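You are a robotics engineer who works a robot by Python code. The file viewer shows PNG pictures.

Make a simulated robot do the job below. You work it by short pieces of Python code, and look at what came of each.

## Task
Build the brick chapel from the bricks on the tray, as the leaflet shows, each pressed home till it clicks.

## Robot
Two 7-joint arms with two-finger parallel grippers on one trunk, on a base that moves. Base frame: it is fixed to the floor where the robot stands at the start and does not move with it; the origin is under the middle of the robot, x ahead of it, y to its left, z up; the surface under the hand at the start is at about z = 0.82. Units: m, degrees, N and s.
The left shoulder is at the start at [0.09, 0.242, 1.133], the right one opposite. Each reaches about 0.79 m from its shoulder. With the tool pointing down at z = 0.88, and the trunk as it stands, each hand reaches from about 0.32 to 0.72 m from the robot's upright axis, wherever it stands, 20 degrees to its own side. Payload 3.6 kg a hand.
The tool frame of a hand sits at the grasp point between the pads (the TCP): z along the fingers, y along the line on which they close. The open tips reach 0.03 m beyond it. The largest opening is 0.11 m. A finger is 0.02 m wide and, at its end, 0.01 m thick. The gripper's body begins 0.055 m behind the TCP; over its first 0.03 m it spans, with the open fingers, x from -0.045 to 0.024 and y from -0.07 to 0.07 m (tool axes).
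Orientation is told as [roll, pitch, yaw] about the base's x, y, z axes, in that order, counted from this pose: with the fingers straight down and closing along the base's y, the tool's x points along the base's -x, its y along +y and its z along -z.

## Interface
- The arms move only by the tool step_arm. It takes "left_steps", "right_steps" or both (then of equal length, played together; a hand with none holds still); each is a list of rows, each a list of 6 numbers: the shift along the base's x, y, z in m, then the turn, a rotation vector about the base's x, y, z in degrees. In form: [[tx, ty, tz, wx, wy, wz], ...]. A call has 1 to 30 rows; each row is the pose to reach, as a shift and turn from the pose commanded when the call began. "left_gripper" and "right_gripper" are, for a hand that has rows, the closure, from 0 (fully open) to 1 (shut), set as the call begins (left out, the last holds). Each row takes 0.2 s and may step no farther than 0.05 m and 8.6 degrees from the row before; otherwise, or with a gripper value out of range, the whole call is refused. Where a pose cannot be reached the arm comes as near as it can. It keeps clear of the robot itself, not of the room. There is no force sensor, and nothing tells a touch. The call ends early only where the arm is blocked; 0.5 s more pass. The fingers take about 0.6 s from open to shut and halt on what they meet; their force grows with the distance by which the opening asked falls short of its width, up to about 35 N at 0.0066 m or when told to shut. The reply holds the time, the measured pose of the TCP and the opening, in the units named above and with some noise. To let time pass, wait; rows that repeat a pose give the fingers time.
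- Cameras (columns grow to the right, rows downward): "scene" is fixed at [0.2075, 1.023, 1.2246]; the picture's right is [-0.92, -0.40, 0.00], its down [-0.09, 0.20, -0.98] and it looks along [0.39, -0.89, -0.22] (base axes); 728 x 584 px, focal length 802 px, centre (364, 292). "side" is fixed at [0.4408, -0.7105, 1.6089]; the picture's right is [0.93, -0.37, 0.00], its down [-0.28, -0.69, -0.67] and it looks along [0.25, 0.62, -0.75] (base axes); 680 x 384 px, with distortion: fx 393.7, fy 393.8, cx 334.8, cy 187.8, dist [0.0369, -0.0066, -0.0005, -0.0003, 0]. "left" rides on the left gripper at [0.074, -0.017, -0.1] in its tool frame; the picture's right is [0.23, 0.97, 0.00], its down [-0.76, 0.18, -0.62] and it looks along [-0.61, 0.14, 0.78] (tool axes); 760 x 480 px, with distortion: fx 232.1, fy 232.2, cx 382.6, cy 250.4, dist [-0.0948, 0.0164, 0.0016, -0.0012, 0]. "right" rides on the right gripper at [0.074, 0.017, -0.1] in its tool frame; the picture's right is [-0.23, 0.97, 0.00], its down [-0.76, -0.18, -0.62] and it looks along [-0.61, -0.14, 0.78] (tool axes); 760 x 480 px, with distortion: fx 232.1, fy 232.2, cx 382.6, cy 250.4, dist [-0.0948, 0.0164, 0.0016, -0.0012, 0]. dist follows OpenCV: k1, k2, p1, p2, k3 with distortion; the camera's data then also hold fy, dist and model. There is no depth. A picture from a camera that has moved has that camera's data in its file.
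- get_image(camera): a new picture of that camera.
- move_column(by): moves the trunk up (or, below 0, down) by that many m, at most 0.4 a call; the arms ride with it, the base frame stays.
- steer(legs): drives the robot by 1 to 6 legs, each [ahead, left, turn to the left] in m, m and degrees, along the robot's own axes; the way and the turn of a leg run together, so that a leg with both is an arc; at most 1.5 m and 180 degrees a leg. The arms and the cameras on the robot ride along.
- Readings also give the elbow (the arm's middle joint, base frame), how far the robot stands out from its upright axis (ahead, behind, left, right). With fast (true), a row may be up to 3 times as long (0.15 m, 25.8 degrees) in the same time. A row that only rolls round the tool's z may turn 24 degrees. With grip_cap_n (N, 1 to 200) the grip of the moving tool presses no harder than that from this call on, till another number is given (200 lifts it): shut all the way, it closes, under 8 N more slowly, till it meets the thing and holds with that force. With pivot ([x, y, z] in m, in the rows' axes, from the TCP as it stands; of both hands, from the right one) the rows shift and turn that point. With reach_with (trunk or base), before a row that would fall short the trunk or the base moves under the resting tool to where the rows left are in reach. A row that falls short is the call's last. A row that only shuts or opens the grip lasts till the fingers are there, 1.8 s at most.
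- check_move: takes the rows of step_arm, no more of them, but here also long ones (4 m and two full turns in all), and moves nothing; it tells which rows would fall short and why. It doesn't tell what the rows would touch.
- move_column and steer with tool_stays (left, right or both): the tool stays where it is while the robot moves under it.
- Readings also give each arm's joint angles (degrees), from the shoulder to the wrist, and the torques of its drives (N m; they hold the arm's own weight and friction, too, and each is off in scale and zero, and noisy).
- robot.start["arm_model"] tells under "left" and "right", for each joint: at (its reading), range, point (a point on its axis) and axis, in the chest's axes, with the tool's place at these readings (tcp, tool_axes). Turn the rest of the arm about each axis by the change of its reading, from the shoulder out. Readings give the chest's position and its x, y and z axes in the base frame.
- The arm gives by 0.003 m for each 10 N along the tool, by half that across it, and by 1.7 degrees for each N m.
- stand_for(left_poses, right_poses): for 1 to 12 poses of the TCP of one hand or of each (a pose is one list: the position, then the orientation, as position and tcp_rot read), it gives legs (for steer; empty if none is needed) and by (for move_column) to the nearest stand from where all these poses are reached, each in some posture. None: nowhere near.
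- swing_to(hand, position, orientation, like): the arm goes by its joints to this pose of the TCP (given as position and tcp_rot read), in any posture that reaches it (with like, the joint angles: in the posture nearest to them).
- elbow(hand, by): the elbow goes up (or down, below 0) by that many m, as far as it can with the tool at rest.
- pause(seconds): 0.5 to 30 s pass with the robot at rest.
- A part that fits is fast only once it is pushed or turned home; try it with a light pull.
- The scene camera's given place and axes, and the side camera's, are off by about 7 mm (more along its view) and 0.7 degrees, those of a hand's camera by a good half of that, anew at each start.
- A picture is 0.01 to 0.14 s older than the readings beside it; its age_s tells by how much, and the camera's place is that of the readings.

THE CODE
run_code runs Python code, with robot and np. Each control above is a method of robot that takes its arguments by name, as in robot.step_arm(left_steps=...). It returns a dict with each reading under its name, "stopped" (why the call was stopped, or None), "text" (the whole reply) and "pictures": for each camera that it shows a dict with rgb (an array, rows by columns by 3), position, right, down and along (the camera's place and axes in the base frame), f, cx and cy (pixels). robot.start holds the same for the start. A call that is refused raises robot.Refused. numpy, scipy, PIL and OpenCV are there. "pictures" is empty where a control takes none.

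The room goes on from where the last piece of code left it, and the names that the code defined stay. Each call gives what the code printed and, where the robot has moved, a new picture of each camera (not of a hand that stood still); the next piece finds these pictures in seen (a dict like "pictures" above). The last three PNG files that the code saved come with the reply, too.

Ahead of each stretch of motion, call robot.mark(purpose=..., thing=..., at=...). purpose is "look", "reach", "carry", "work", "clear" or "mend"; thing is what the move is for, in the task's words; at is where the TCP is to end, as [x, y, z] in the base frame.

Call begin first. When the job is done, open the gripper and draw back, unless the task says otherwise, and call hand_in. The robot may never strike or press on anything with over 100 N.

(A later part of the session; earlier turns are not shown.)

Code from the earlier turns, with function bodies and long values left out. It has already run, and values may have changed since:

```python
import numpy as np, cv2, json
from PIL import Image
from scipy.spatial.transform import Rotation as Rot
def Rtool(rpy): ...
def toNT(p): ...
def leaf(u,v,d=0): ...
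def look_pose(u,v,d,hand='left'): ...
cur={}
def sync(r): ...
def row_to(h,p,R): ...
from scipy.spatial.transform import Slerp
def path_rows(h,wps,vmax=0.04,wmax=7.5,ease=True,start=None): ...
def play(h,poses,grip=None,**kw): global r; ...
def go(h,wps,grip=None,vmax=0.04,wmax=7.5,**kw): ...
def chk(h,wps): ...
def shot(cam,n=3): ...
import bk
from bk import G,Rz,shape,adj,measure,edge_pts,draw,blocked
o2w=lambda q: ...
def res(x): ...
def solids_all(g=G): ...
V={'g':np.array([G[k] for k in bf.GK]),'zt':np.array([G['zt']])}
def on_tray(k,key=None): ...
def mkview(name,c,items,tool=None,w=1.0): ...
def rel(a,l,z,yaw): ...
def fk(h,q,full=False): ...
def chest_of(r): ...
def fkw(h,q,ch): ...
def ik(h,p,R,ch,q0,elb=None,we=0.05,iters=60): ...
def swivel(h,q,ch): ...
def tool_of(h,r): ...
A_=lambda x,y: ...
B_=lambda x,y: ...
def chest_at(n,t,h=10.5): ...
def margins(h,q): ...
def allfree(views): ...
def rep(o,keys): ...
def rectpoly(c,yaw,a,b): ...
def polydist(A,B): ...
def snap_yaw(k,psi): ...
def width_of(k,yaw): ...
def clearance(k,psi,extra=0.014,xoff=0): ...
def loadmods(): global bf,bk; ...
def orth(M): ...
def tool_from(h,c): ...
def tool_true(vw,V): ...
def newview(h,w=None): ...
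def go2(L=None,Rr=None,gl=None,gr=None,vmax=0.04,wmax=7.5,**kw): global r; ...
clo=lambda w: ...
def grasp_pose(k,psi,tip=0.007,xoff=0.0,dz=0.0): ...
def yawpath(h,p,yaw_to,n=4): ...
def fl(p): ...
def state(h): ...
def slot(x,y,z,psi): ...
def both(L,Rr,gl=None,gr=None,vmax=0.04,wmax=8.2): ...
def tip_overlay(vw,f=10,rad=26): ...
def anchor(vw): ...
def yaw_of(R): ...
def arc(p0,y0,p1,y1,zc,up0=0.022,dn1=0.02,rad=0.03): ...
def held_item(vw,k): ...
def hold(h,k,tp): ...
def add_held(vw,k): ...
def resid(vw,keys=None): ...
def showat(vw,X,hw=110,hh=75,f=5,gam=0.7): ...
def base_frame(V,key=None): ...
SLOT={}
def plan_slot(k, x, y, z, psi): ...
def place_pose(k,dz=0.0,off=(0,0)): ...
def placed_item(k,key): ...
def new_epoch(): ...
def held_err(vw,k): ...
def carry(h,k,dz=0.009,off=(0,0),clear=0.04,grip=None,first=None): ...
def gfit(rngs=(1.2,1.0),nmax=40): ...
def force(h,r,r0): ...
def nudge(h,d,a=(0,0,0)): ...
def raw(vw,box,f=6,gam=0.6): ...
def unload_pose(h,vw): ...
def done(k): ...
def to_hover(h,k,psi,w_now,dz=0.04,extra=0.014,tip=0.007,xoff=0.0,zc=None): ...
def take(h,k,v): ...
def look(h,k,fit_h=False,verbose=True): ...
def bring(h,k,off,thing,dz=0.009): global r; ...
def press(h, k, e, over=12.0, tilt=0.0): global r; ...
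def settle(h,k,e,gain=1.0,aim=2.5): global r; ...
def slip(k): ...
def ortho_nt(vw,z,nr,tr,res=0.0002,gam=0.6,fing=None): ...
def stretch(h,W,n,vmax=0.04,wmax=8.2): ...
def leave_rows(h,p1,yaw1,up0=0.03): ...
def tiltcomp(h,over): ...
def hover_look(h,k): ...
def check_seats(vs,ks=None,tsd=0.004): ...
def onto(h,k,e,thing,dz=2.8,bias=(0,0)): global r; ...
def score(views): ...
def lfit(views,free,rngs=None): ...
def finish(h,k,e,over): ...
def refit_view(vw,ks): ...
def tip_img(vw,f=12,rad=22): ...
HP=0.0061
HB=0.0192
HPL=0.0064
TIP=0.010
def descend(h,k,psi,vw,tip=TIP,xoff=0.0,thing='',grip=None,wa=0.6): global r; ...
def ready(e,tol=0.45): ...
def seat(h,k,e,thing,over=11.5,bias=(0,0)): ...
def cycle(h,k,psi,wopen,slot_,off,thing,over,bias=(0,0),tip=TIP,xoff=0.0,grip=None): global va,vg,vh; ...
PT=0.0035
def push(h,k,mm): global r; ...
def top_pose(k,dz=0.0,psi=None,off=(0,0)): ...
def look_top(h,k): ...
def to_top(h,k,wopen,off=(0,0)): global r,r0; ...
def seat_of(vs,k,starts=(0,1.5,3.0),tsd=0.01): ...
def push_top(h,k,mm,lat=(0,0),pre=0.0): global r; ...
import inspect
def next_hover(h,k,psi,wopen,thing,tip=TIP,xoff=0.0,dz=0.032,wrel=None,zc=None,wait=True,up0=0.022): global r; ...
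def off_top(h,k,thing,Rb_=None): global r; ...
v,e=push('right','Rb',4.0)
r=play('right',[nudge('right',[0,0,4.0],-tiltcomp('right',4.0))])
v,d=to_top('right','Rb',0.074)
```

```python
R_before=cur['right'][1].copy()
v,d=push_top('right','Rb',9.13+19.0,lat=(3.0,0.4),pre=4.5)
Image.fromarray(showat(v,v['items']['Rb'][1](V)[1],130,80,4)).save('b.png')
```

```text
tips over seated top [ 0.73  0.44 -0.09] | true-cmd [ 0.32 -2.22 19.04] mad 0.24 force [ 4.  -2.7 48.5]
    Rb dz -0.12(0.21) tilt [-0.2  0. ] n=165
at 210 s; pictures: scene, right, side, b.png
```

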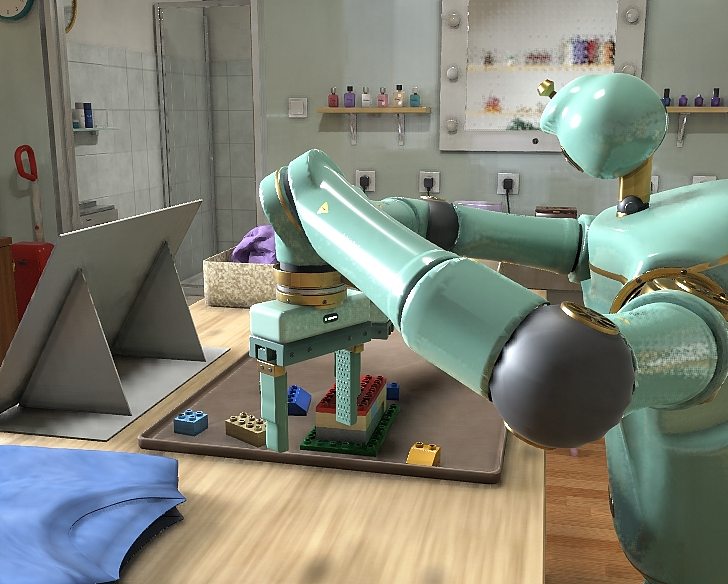

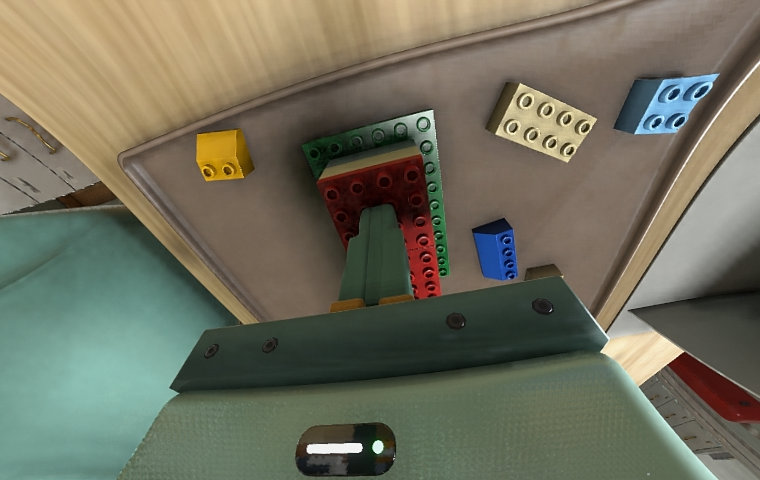

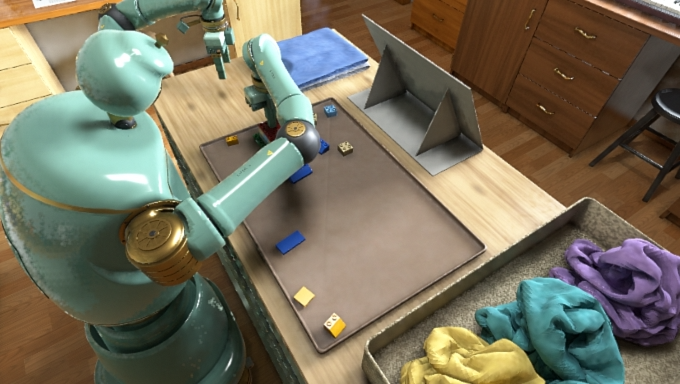

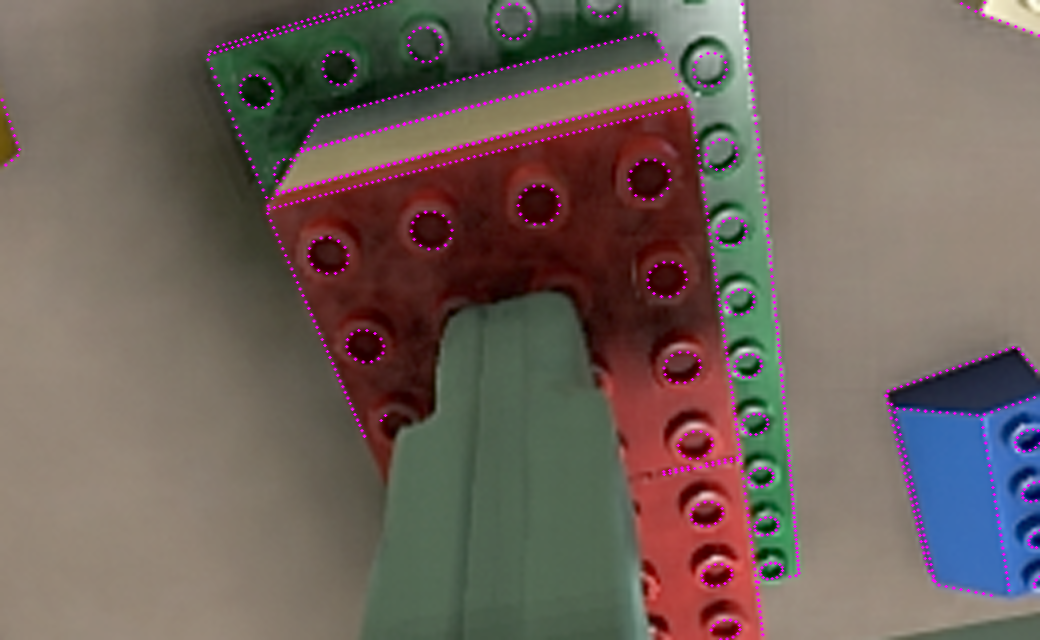

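```python
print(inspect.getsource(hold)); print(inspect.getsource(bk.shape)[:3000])
print(clearance('Sb',-82,0.014,0.003), clearance('Sa',10,0.014,-0.003))
Rb_,pb_=base_frame(V)
def slotpose(x,y,z,psi,inh=0.040): return pb_+Rb_@np.array([x,y,z+inh]),Rb_@Rtool([0,0,psi-90])
z7=HP+2*HB+HPL
def lin(a,b,n=4): 
    sl=Slerp([0,1],Rot.from_matrix([a[1],b[1]])); return [(a[0]+(b[0]-a[0])*f,sl([f]).as_matrix()[0]) for f in np.linspace(0,1,n+1)[1:]]
W=[grasp_pose('Sb',-82,TIP,0.003,0.04),grasp_pose('Sb',-82,TIP,0.003),slotpose(0.032,-0.013,z7+0.03,0),slotpose(0.032,-0.013,z7-0.012,0),grasp_pose('Sa',10,TIP,-0.003,0.05),grasp_pose('Sa',10,TIP,-0.003),slotpose(0.032,0.013,z7+0.03,0),slotpose(0.032,0.013,z7-0.012,0)]
print(chk('right',W))
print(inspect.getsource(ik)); print([j['range'] for j in robot.start['arm_model']['right']['joints']] if 'joints' in robot.start['arm_model']['right'] else robot.start['arm_model']['right'].keys())
```

```text
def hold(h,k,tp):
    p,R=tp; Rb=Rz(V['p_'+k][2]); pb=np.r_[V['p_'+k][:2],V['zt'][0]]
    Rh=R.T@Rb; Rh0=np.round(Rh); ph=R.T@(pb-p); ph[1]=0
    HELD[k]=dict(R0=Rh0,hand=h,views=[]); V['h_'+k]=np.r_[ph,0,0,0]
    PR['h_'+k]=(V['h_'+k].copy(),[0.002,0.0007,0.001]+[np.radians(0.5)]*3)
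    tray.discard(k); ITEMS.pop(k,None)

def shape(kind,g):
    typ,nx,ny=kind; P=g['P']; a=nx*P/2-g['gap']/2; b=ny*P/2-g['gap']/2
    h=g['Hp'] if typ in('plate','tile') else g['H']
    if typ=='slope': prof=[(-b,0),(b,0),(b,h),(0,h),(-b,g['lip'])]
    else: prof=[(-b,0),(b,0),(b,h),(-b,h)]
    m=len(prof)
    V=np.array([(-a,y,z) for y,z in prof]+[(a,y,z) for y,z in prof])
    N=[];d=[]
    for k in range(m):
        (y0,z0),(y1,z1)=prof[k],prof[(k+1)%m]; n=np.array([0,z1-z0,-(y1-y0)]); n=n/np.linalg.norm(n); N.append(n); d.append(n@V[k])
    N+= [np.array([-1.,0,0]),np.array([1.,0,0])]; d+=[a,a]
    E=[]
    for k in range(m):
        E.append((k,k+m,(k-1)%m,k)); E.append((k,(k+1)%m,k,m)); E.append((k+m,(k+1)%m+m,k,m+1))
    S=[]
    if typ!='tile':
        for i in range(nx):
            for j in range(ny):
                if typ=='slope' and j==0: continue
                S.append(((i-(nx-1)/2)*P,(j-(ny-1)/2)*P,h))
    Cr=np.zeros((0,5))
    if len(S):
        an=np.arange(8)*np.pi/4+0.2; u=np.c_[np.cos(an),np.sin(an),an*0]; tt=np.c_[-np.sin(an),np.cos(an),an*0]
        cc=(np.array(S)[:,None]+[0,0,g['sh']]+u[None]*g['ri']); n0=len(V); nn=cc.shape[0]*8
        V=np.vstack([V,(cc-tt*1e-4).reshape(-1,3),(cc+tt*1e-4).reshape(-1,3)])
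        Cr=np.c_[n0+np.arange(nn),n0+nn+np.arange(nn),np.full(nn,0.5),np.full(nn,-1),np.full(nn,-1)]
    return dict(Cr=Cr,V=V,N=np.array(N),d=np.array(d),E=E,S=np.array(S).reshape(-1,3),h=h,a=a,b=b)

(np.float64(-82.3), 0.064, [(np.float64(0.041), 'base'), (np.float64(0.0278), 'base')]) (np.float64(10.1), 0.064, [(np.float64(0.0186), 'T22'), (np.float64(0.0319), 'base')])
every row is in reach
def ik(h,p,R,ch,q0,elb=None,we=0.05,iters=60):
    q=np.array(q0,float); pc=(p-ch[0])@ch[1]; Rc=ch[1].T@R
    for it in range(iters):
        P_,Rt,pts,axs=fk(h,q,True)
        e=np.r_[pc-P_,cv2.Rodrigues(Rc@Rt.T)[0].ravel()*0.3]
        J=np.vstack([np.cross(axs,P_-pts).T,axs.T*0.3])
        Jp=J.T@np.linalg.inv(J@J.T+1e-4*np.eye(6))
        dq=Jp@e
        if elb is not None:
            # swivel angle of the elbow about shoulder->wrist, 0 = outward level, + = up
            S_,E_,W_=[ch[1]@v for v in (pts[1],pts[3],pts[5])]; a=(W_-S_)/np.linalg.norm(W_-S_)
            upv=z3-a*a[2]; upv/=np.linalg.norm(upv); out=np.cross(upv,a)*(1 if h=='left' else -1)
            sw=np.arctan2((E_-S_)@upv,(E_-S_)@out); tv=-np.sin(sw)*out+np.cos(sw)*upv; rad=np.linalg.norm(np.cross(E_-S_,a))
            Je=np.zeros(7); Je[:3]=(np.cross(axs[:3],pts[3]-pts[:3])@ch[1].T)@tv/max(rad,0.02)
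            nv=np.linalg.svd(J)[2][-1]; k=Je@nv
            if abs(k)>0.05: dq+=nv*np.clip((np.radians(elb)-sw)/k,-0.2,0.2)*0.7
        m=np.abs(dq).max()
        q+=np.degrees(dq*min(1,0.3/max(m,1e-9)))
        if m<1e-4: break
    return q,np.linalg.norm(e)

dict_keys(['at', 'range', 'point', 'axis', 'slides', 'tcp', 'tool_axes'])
at 210 s; pictures: scene, side
```

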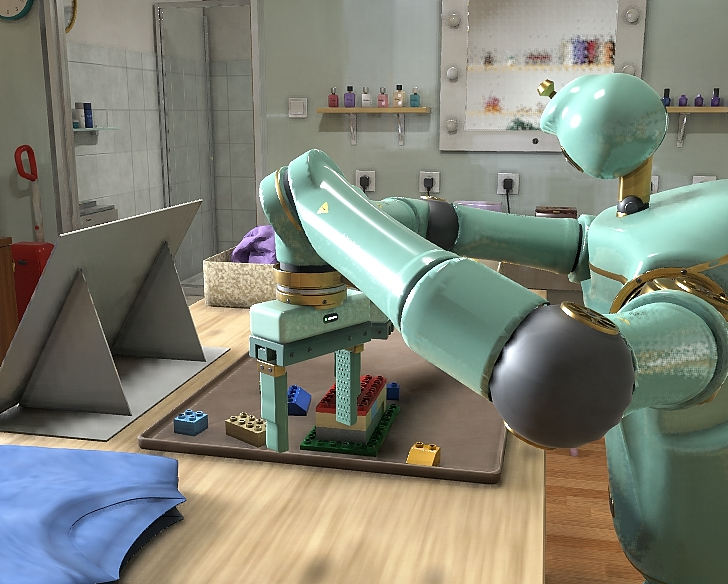

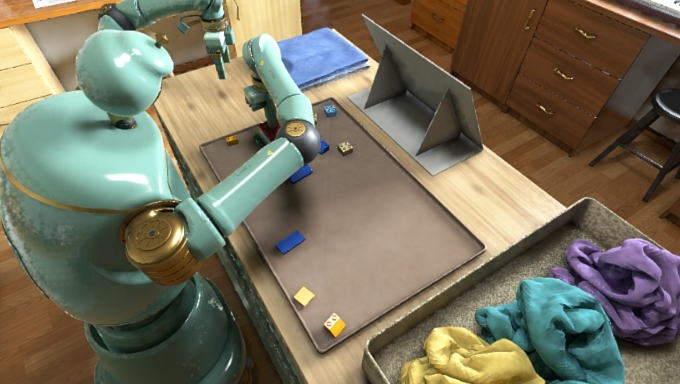

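```python
off_top('right','Rb','second red 4x4 plate',R_before)
va=next_hover('right','Sb',-82,0.078,'first blue slope brick',TIP,0.003,wait=False,up0=0.005,zc=0.945)
Rh=Rtool([0,0,snap_yaw('Sb',-82)]).T@Rz(V['p_Sb'][2]); print('high side in tool axes',np.round(Rh@[0,1,0],2))
```

```text
right pos [0.6325, -0.0018, 0.8923] rot [0.1, 0.1, -71.8] open 0.0776 q [114.5, 22.1, -82.9, 105.8, -124.1, 120.0, -53.9] elbow [0.625, -0.29, 1.0412] err mm [ 2.8 -1.4 -3.4] t 212.4
hover fit 0.25 {'Sb': (187, 0.13)} moved [ 0.02 -0.19  0.11] view [-0.3 -1.1 -0.6 -0.   1.1  1.3]
high side in tool axes [1. 0. 0.]
at 212 s; pictures: scene, right, side, c.png
```

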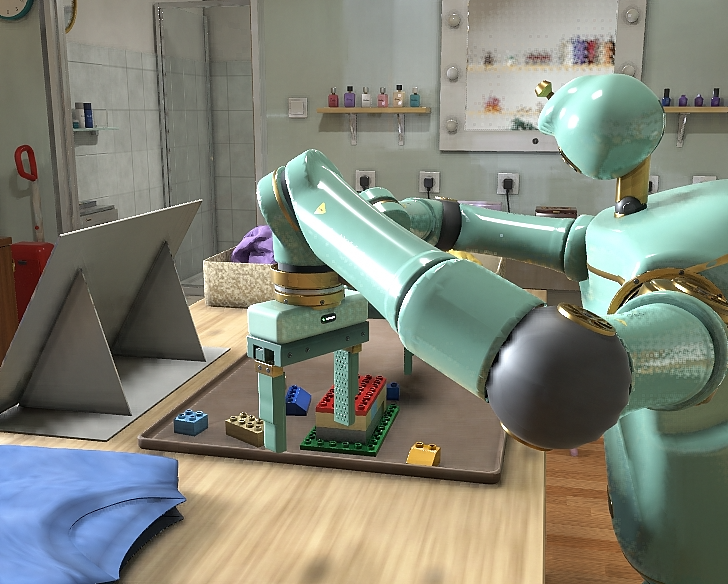

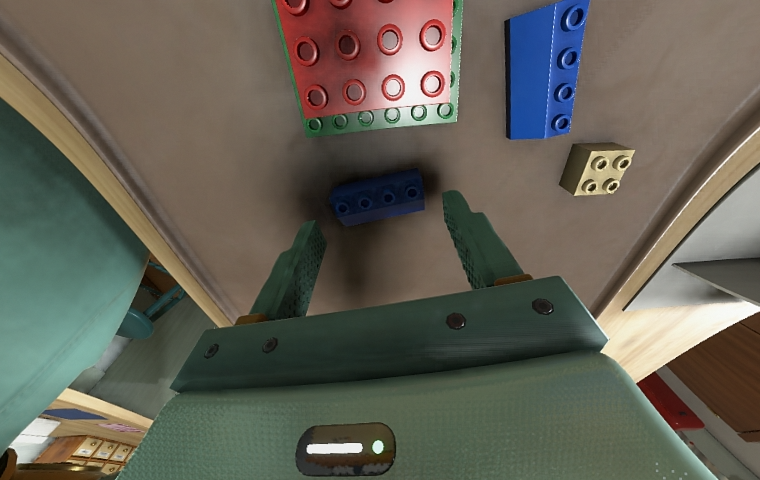

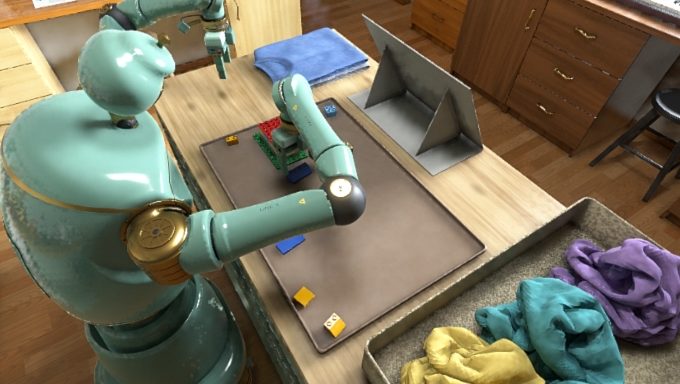

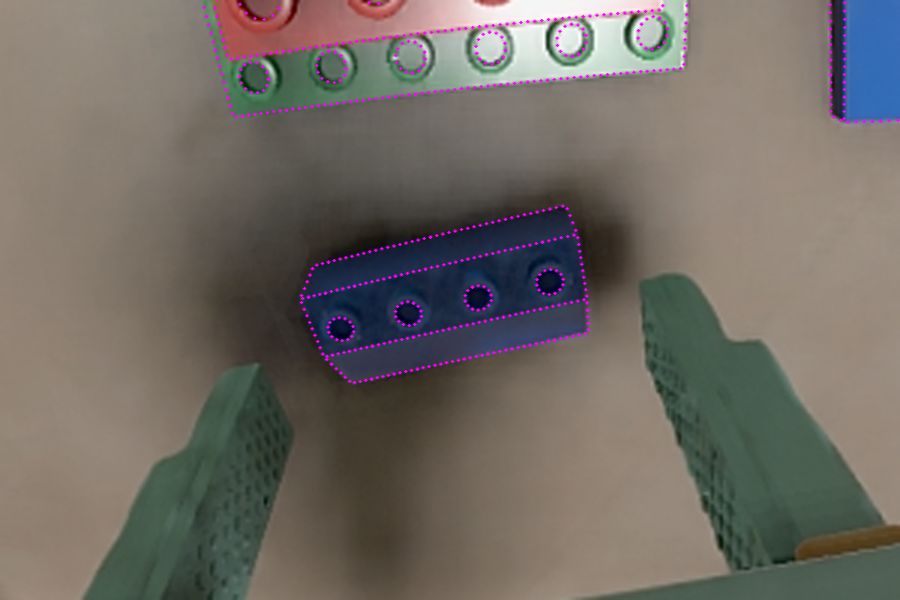

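```python
vg=descend('right','Sb',-82,va,TIP,0.003,'first blue slope brick')
take('right','Sb',vg); plan_slot('Sb',0.032,-0.016,HP+2*HB+HPL,0); print('high side in base',SLOT['Sb']['R']@[0,1,0])
assert (SLOT['Sb']['R']@[0,1,0])[1]>0.9
vh=bring('right','Sb',(0,0),'first blue slope brick'); print(seat_of([vh],'Rb')); e=held_err(vh,'Sb')
```

```text
hover true-cmd [ 1.4 -1.4 -2.7]
at grasp: true-cmd [-0.54  0.45  0.32] [ 0.15 -0.02 -0.09] mad 0.25 {'Sb': (220, 0.14)} in hand [-3.5  0.2 40.3]
high side in base [0. 1. 0.]
right pos [0.621, 0.1578, 0.9238] rot [-0.2, 0.1, 10.1] open 0.0623 q [126.2, -8.0, -91.1, 71.1, -110.4, 112.7, -137.1] elbow [0.5908, -0.1315, 1.0952] err mm [ 1.2 -0.2 -0.1] t 217.1
held err [-0.93 -0.28  9.93] [0.56 0.16 0.01] | true-cmd [ 1.35 -0.61  0.95] [-0.22  0.17 -0.17] | hand [-3.5 -0.1 40.3] [-0.1  0.4  0.1] | base [  0.6139   0.1243 -79.8873] mad 0.24 open 0.0623
{'base': (297, 0.24), 'Ga': (28, 0.2), 'Gc': (14, 0.47), 'brown': (5, 0.15), 'arch': (7, 0.26), 'Tc': (4, 0.09), 'Td': (1, 0.02), 'Ra': (166, 0.13), 'Rb': (114, 0.23), 'Sb': (189, 0.1)}
Rb dz -0.12(0.47) tilt [0.1 0. ] n=115
at 217 s; pictures: scene, right, side, a.png
```

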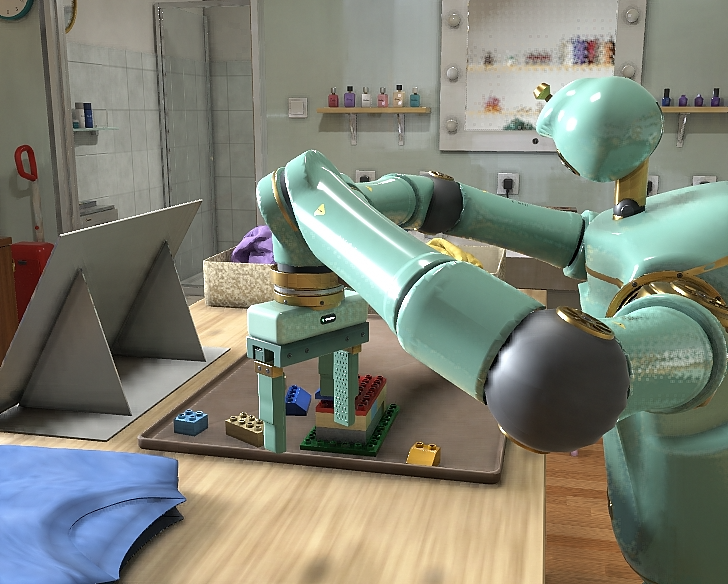

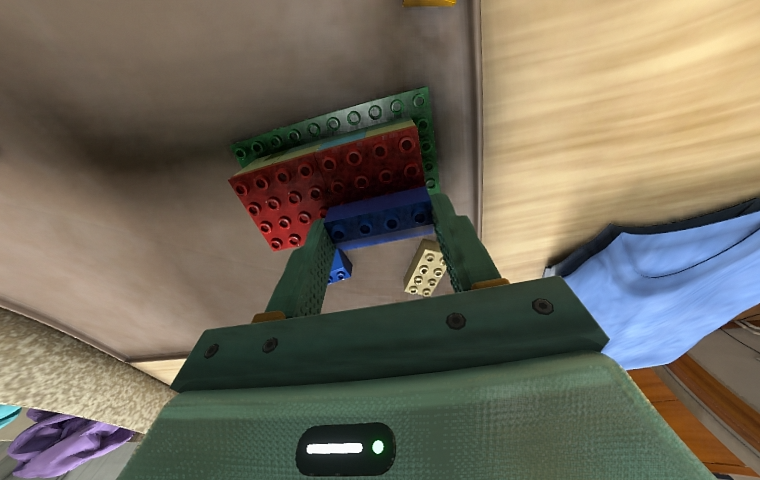

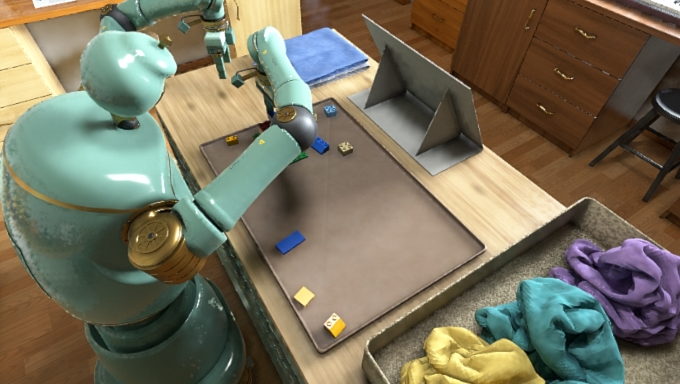

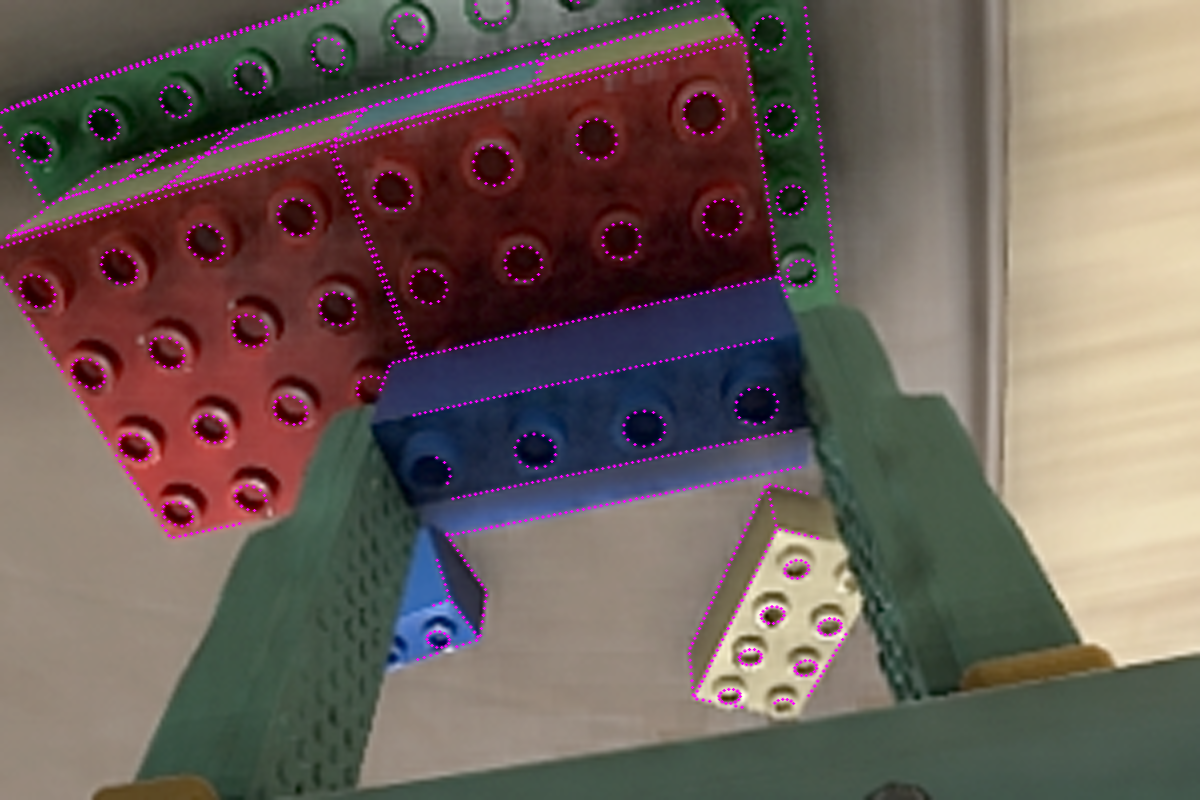

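```python
v,e=seat('right','Sb',e,'first blue slope brick',11.5)
```

```text
held err [0.03 0.39 3.93] [0.58 0.23 0.03] | true-cmd [ 1.   -0.18  2.07] [-0.3   0.19 -0.26] | hand [-3.5 -0.1 40.3] [-0.1  0.4  0.1] | base [  0.6139   0.1247 -80.0126] mad 0.26 open 0.0623
right pos [0.6189, 0.1592, 0.915] rot [0.1, 0.0, 10.2] open 0.0623 q [125.2, -7.9, -91.4, 71.9, -110.6, 111.3, -135.9] elbow [0.5941, -0.1326, 1.0923] err mm [-0.5  0.3  0.8] t 219.4
held err [0.1  0.48 0.56] [ 0.44 -0.18  0.01] | true-cmd [ 0.66 -0.37  1.36] [ 0.12  0.05 -0.04] | hand [-3.5 -0.1 40.3] [-0.1  0.4  0.1] | base [  0.6138   0.1248 -79.764 ] mad 0.28 open 0.0623
slip px (0.88, array([0.05, 0.09], dtype=float32)) SEATED
at 219 s; pictures: scene, right, side, b.png
```

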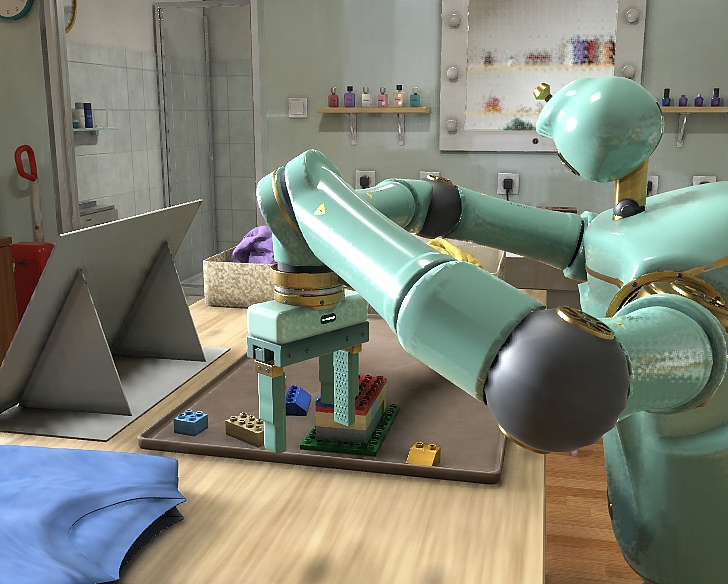

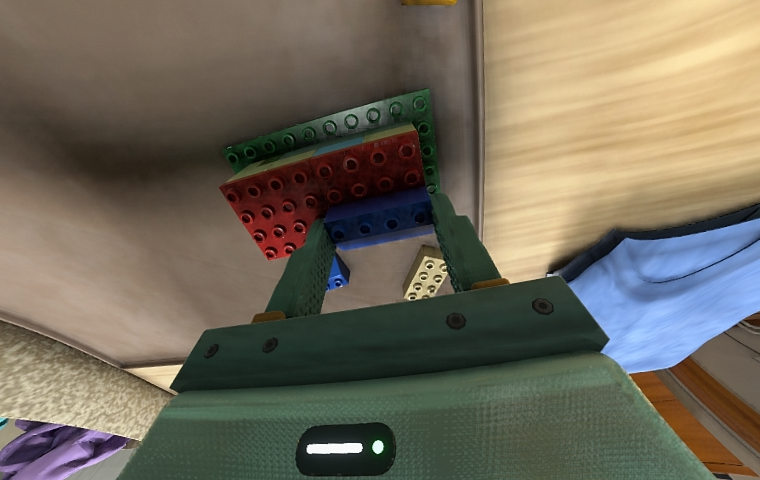

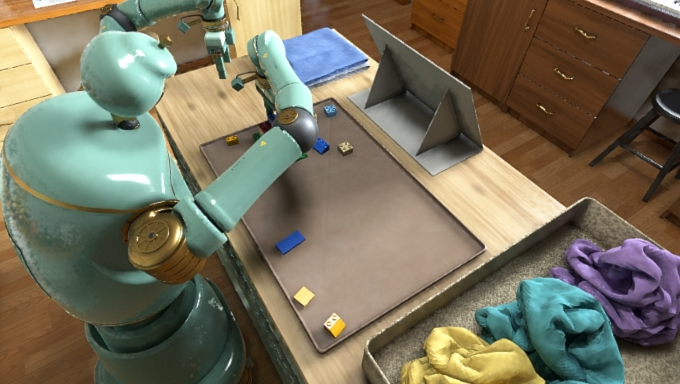

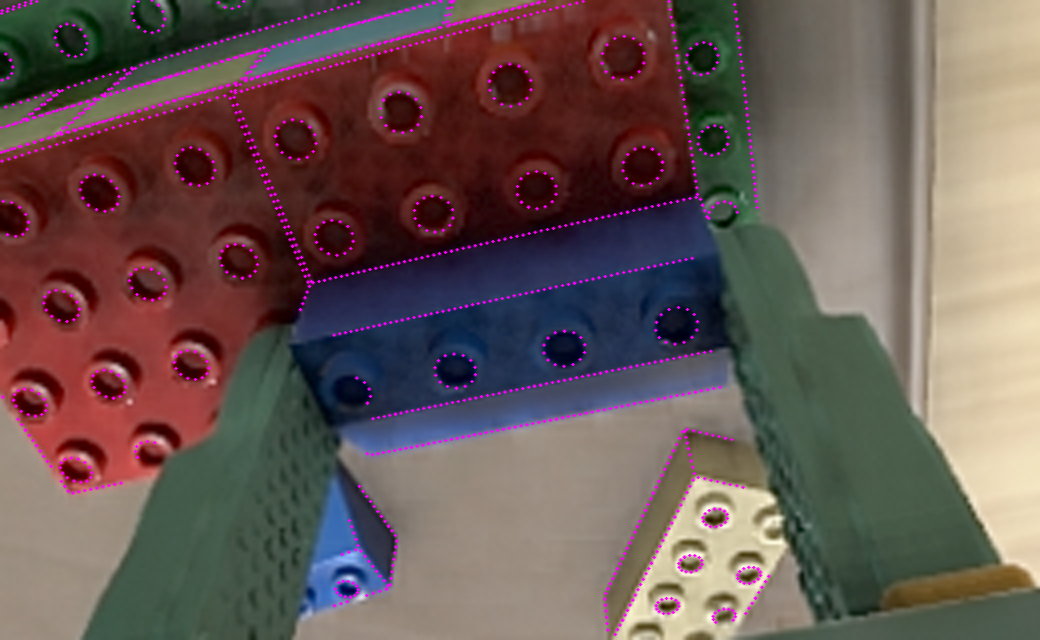

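```python
done('Sb')
va=next_hover('right','Sa',10,0.078,'second blue slope brick',TIP,-0.0025)
Rh=Rtool([0,0,snap_yaw('Sa',10)]).T@Rz(V['p_Sa'][2]); print('high side in tool axes',np.round(Rh@[0,1,0],2)); print(seat_of([va],'Sb'))
```

```text
right pos [0.7195, 0.083, 0.8947] rot [-0.1, 0.4, 20.3] open 0.0786 q [121.1, 3.2, -95.7, 67.5, -112.4, 109.7, -161.1] elbow [0.6139, -0.1885, 1.0812] err mm [ 1.3 -1.2 -1. ] t 221.7
hover fit 0.29 {'Sa': (203, 0.12)} moved [-0.09  0.05 -0.04] view [ 0.4  0.1 -0.9 -0.8 -0.2 -1.4]
high side in tool axes [-1. -0.  0.]
Sb dz -0.02(0.07) tilt [-0.2  0. ] n=140
at 222 s; pictures: scene, right, side, c.png
```

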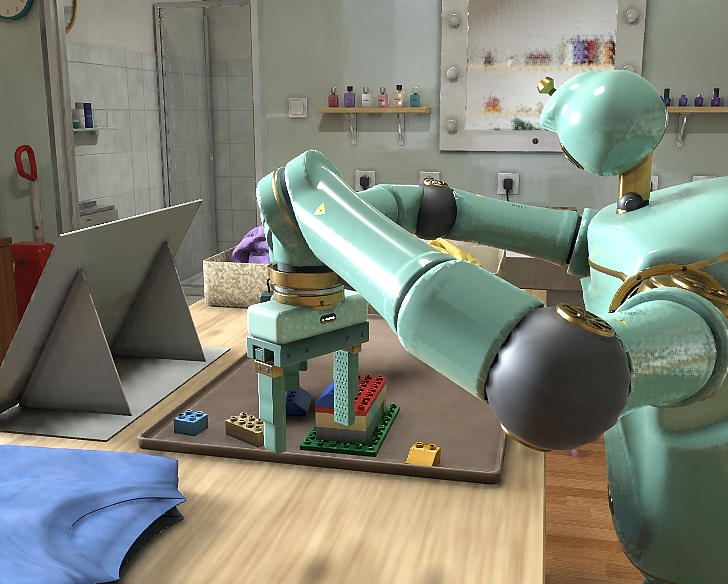

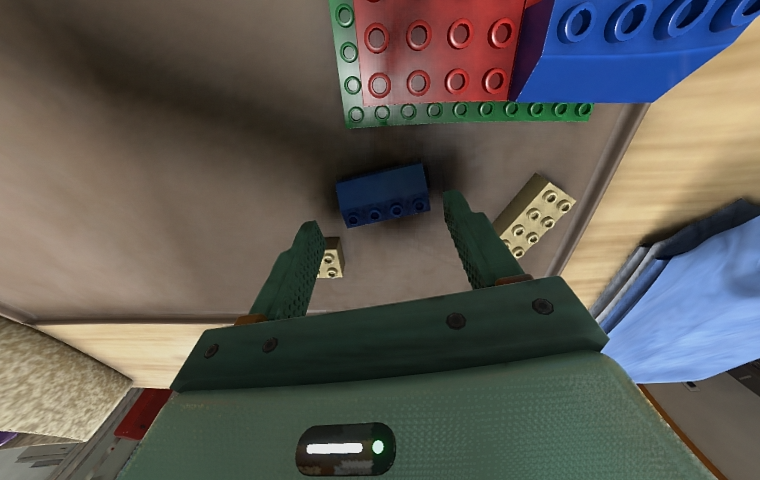

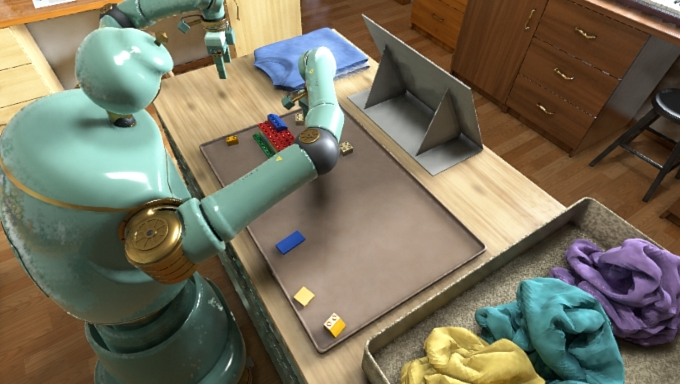

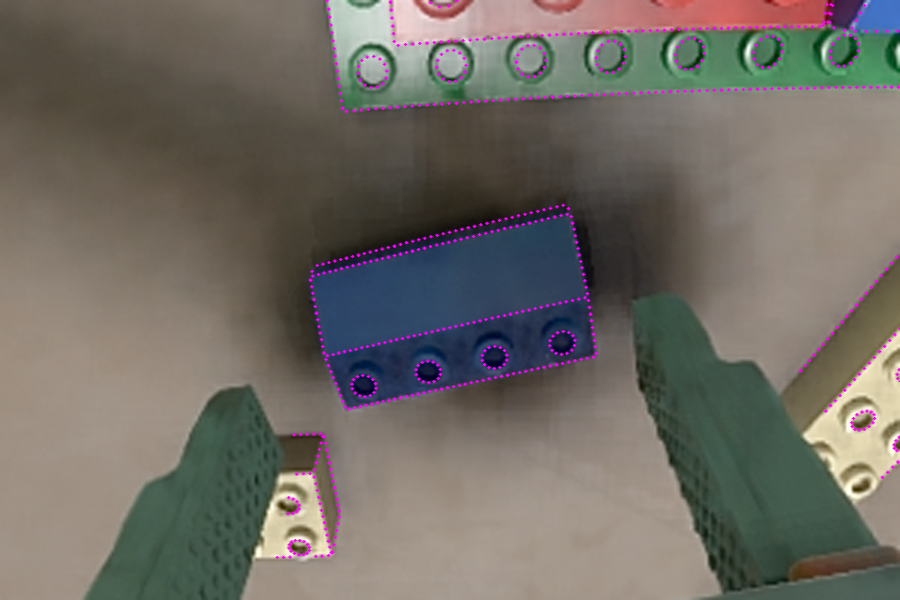

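```python
CZ=0.042
def carry(h,k,dz=0.009,off=(0,0),clear=0.04,grip=None,first=None):
    p1,R1=place_pose(k,dz,off); p0,Ra=cur[h]
    zc=max(p0[2]+clear,place_pose(k,CZ)[0][2])
    W=arc(p0,yaw_of(Ra),p1+[0,0,0.012],yaw_of(R1),zc,dn1=0.008); W[-1]=(W[-1][0],R1)
    rows=path_rows(h,W,0.035,8.2)
    rows=rows[:-1]+path_rows(h,[W[-1],(p1,R1)],0.008,8,False,start=rows[-2])
    return rows
vg=descend('right','Sa',10,va,TIP,-0.0025,'second blue slope brick')
take('right','Sa',vg); plan_slot('Sa',0.032,0.016,HP+2*HB+HPL,0); print('high side in base',SLOT['Sa']['R']@[0,1,0],V['h_Sa'])
assert (SLOT['Sa']['R']@[0,1,0])[1]<-0.9 and V['h_Sa'][0]<0.0042
vh=bring('right','Sa',(0,0.003),'second blue slope brick'); e=held_err(vh,'Sa')
```

```text
hover true-cmd [ 0.4 -1.9  0.3]
at grasp: true-cmd [0.9  0.05 1.62] [-0.14  0.25  0.22] mad 0.29 {'Sa': (232, 0.16)} in hand [ 3.1  0.3 41.6]
high side in base [ 0. -1.  0.] [0.0031 0.     0.0416 0.     0.     0.    ]
right pos [0.5918, 0.1539, 0.9251] rot [0.1, -0.1, 10.1] open 0.0624 q [124.2, -7.0, -88.9, 78.0, -112.4, 112.7, -130.8] elbow [0.596, -0.1353, 1.094] err mm [ 0.1  0.5 -0.2] t 225.5
held err [0.85 3.24 9.34] [-0.16 -0.04 -0.22] | true-cmd [-0.19  0.64  0.1 ] [ 0.05 -0.21 -0.17] | hand [ 3.1 -0.1 41.4] [0.  0.1 0.1] | base [  0.6135   0.1246 -79.6927] mad 0.2 open 0.0624
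{'base': (239, 0.15), 'Ga': (29, 0.07), 'Gc': (15, 0.08), 'brown': (4, 0.04), 'arch': (7, 0.22), 'Tc': (3, 0.36), 'Td': (2, 0.06), 'Ra': (106, 0.15), 'Rb': (40, 0.18), 'Sb': (108, 0.18), 'Sa': (194, 0.13)}
at 226 s; pictures: scene, right, side, a.png
```

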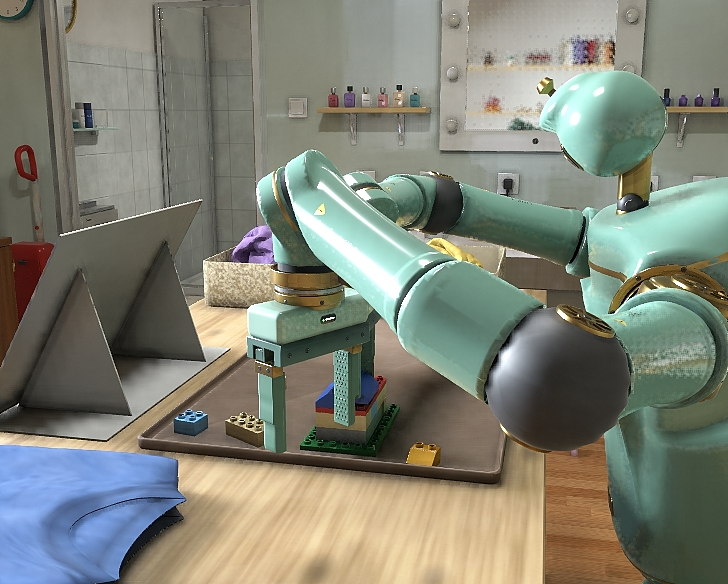

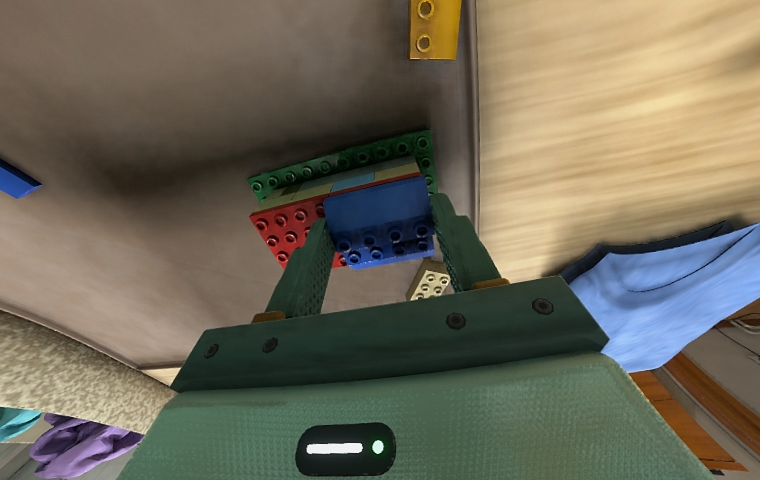

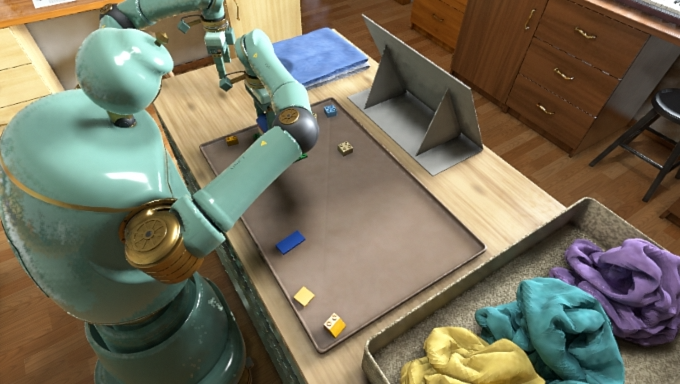

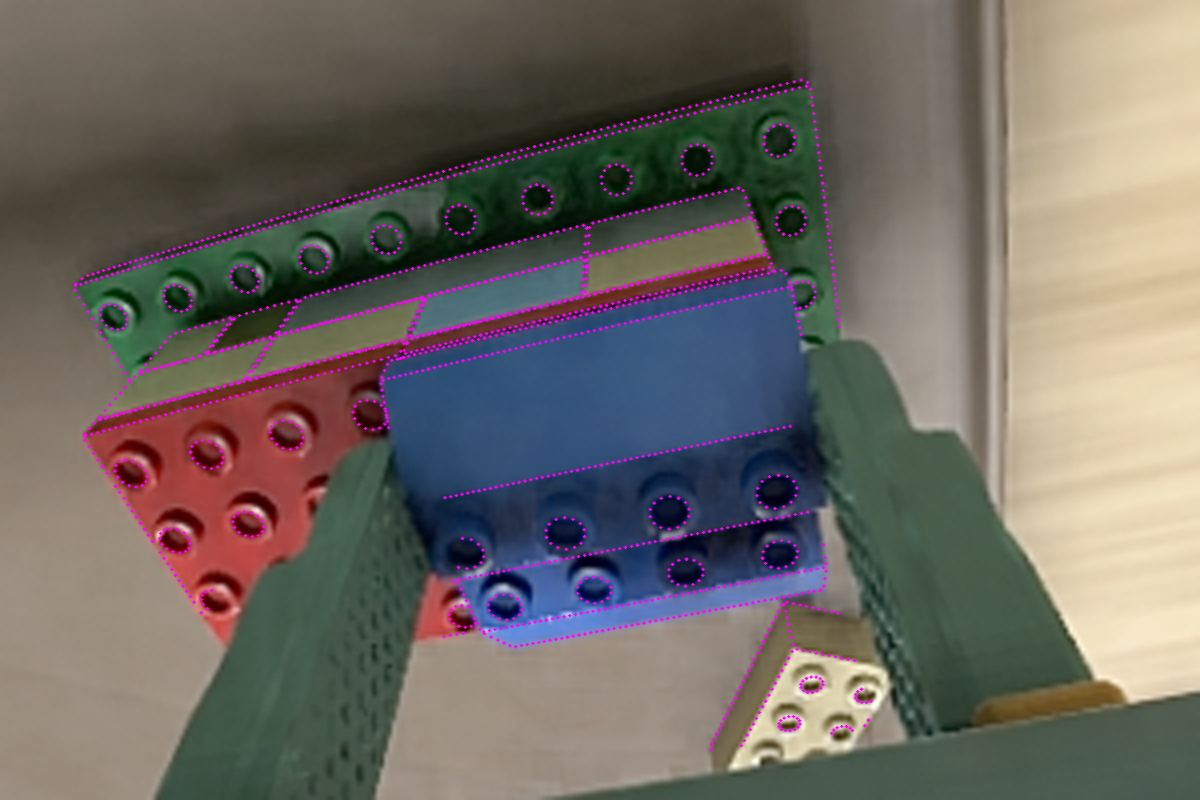

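```python
v,e=seat('right','Sa',e,'second blue slope brick',11.5,bias=(0,0.2))
```

```text
held err [-0.02  0.03  3.72] [-0.19 -0.02  0.04] | true-cmd [0.09 0.29 1.03] [ 0.03 -0.25 -0.36] | hand [ 3.1 -0.1 41.4] [0.  0.1 0.1] | base [  0.6135   0.1241 -79.9366] mad 0.19 open 0.0624
right pos [0.596, 0.1528, 0.9159] rot [-0.1, -0.3, 10.3] open 0.0624 q [123.5, -6.8, -89.7, 78.2, -112.6, 111.6, -130.6] elbow [0.5961, -0.1376, 1.0905] err mm [ 1.1 -0.3  0.7] t 227.5
held err [-0.02 -0.09  0.06] [-0.29  0.03  0.06] | true-cmd [-0.15  0.41  0.87] [-0.02 -0.35 -0.09] | hand [ 3.1 -0.1 41.4] [0.  0.1 0.1] | base [  0.6133   0.1243 -79.6738] mad 0.23 open 0.0624
slip px (0.9, array([0.09, 0.06], dtype=float32)) SEATED
at 228 s; pictures: scene, right, side, b.png
```

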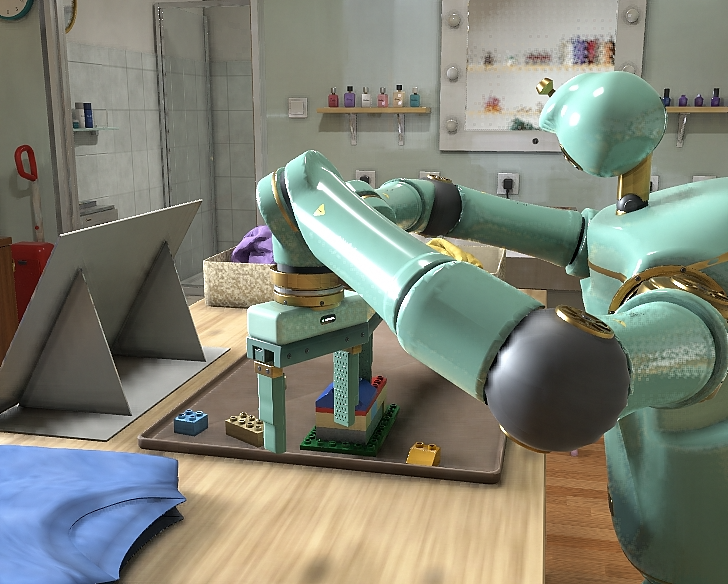

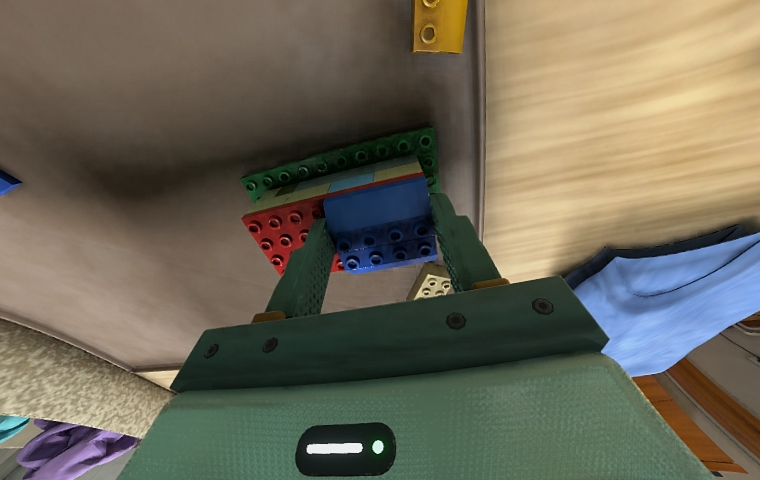

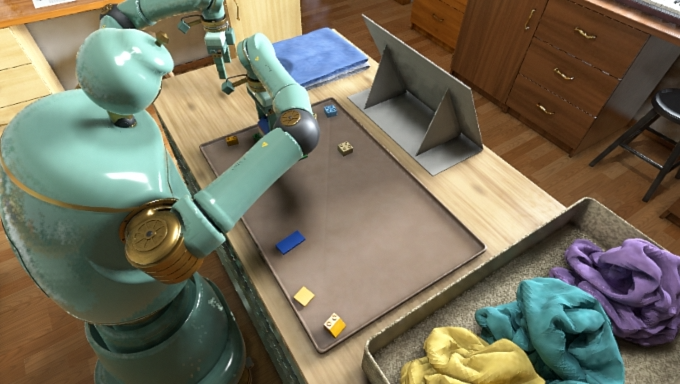

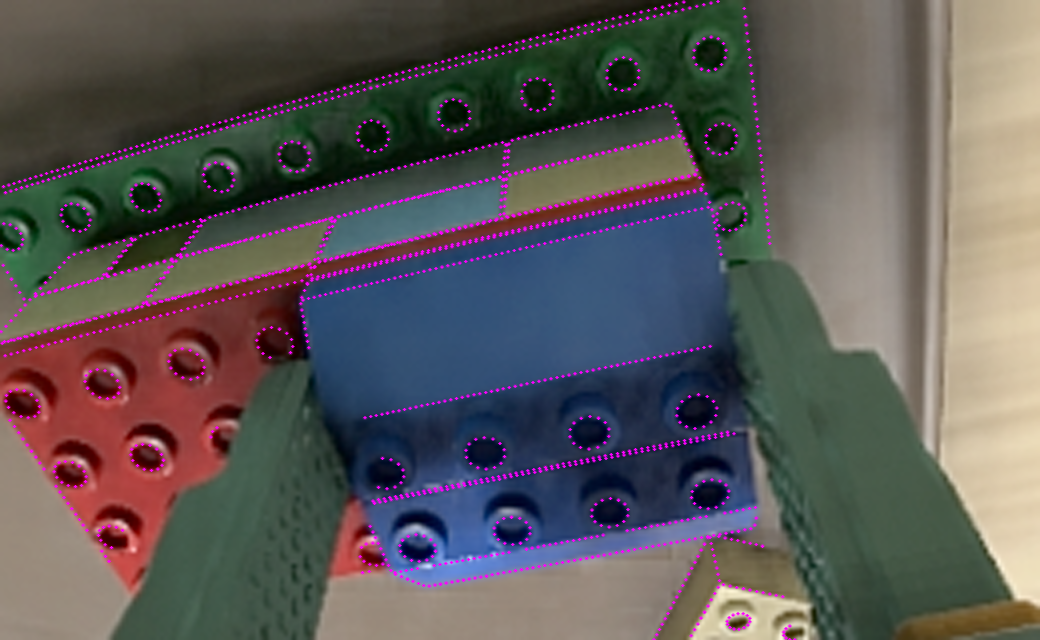

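```python
done('Sa')
print(clearance('tileB',-81), clearance('tileB',-171))
z8=HP+3*HB+HPL
Rb_,pb_=base_frame(V)
print(chk('right',[grasp_pose('tileB',-81,PT,0,0.04),grasp_pose('tileB',-81,PT),slotpose(0.032,0,z8+0.04,0,0.0335),slotpose(0.032,0,z8-0.012,0,0.0335)]))
for psi in(-81,-171):
    gp=grasp_pose('tileB',psi,PT); print(psi,np.round(ik('right',*gp,chest_of(r),[119.5,64.5,-88.4,123.4,-120.3,118.6,-95.9-(psi+64)])[0],1))
print(robot.start['arm_model']['right']['range'], robot.start['arm_model']['left']['range'])
```

```text
(np.float64(-81.6), 0.064, [(np.float64(0.0985), 'tileY'), (np.float64(0.13), 'tileY')]) (np.float64(-171.6), 0.032, [(np.float64(0.1363), 'tileY'), (np.float64(0.0827), 'tileY')])
right hand would fall short: row 2 (row 2: joint 4 at its end (1 is at the shoulder); short by 0.038 m and 0.0 degrees; another posture of the arm reaches the last pose; with reach_with the robot looks for a place from which the rows are in reach)
-81 [ 112.6   64.2  -85.4  145.7 -120.5  113.9  -54. ]
-171 [ 112.6   64.2  -85.4  145.7 -120.5  113.9   36. ]
[[-66.0, 170.0], [-23.0, 147.0], [-147.0, 147.0], [2.0, 144.0], [-164.0, 164.0], [-164.0, 164.0], [-172.0, 172.0]] [[-66.0, 170.0], [-23.0, 147.0], [-147.0, 147.0], [2.0, 144.0], [-164.0, 164.0], [-164.0, 164.0], [-172.0, 172.0]]
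at 228 s; pictures: scene, side
```

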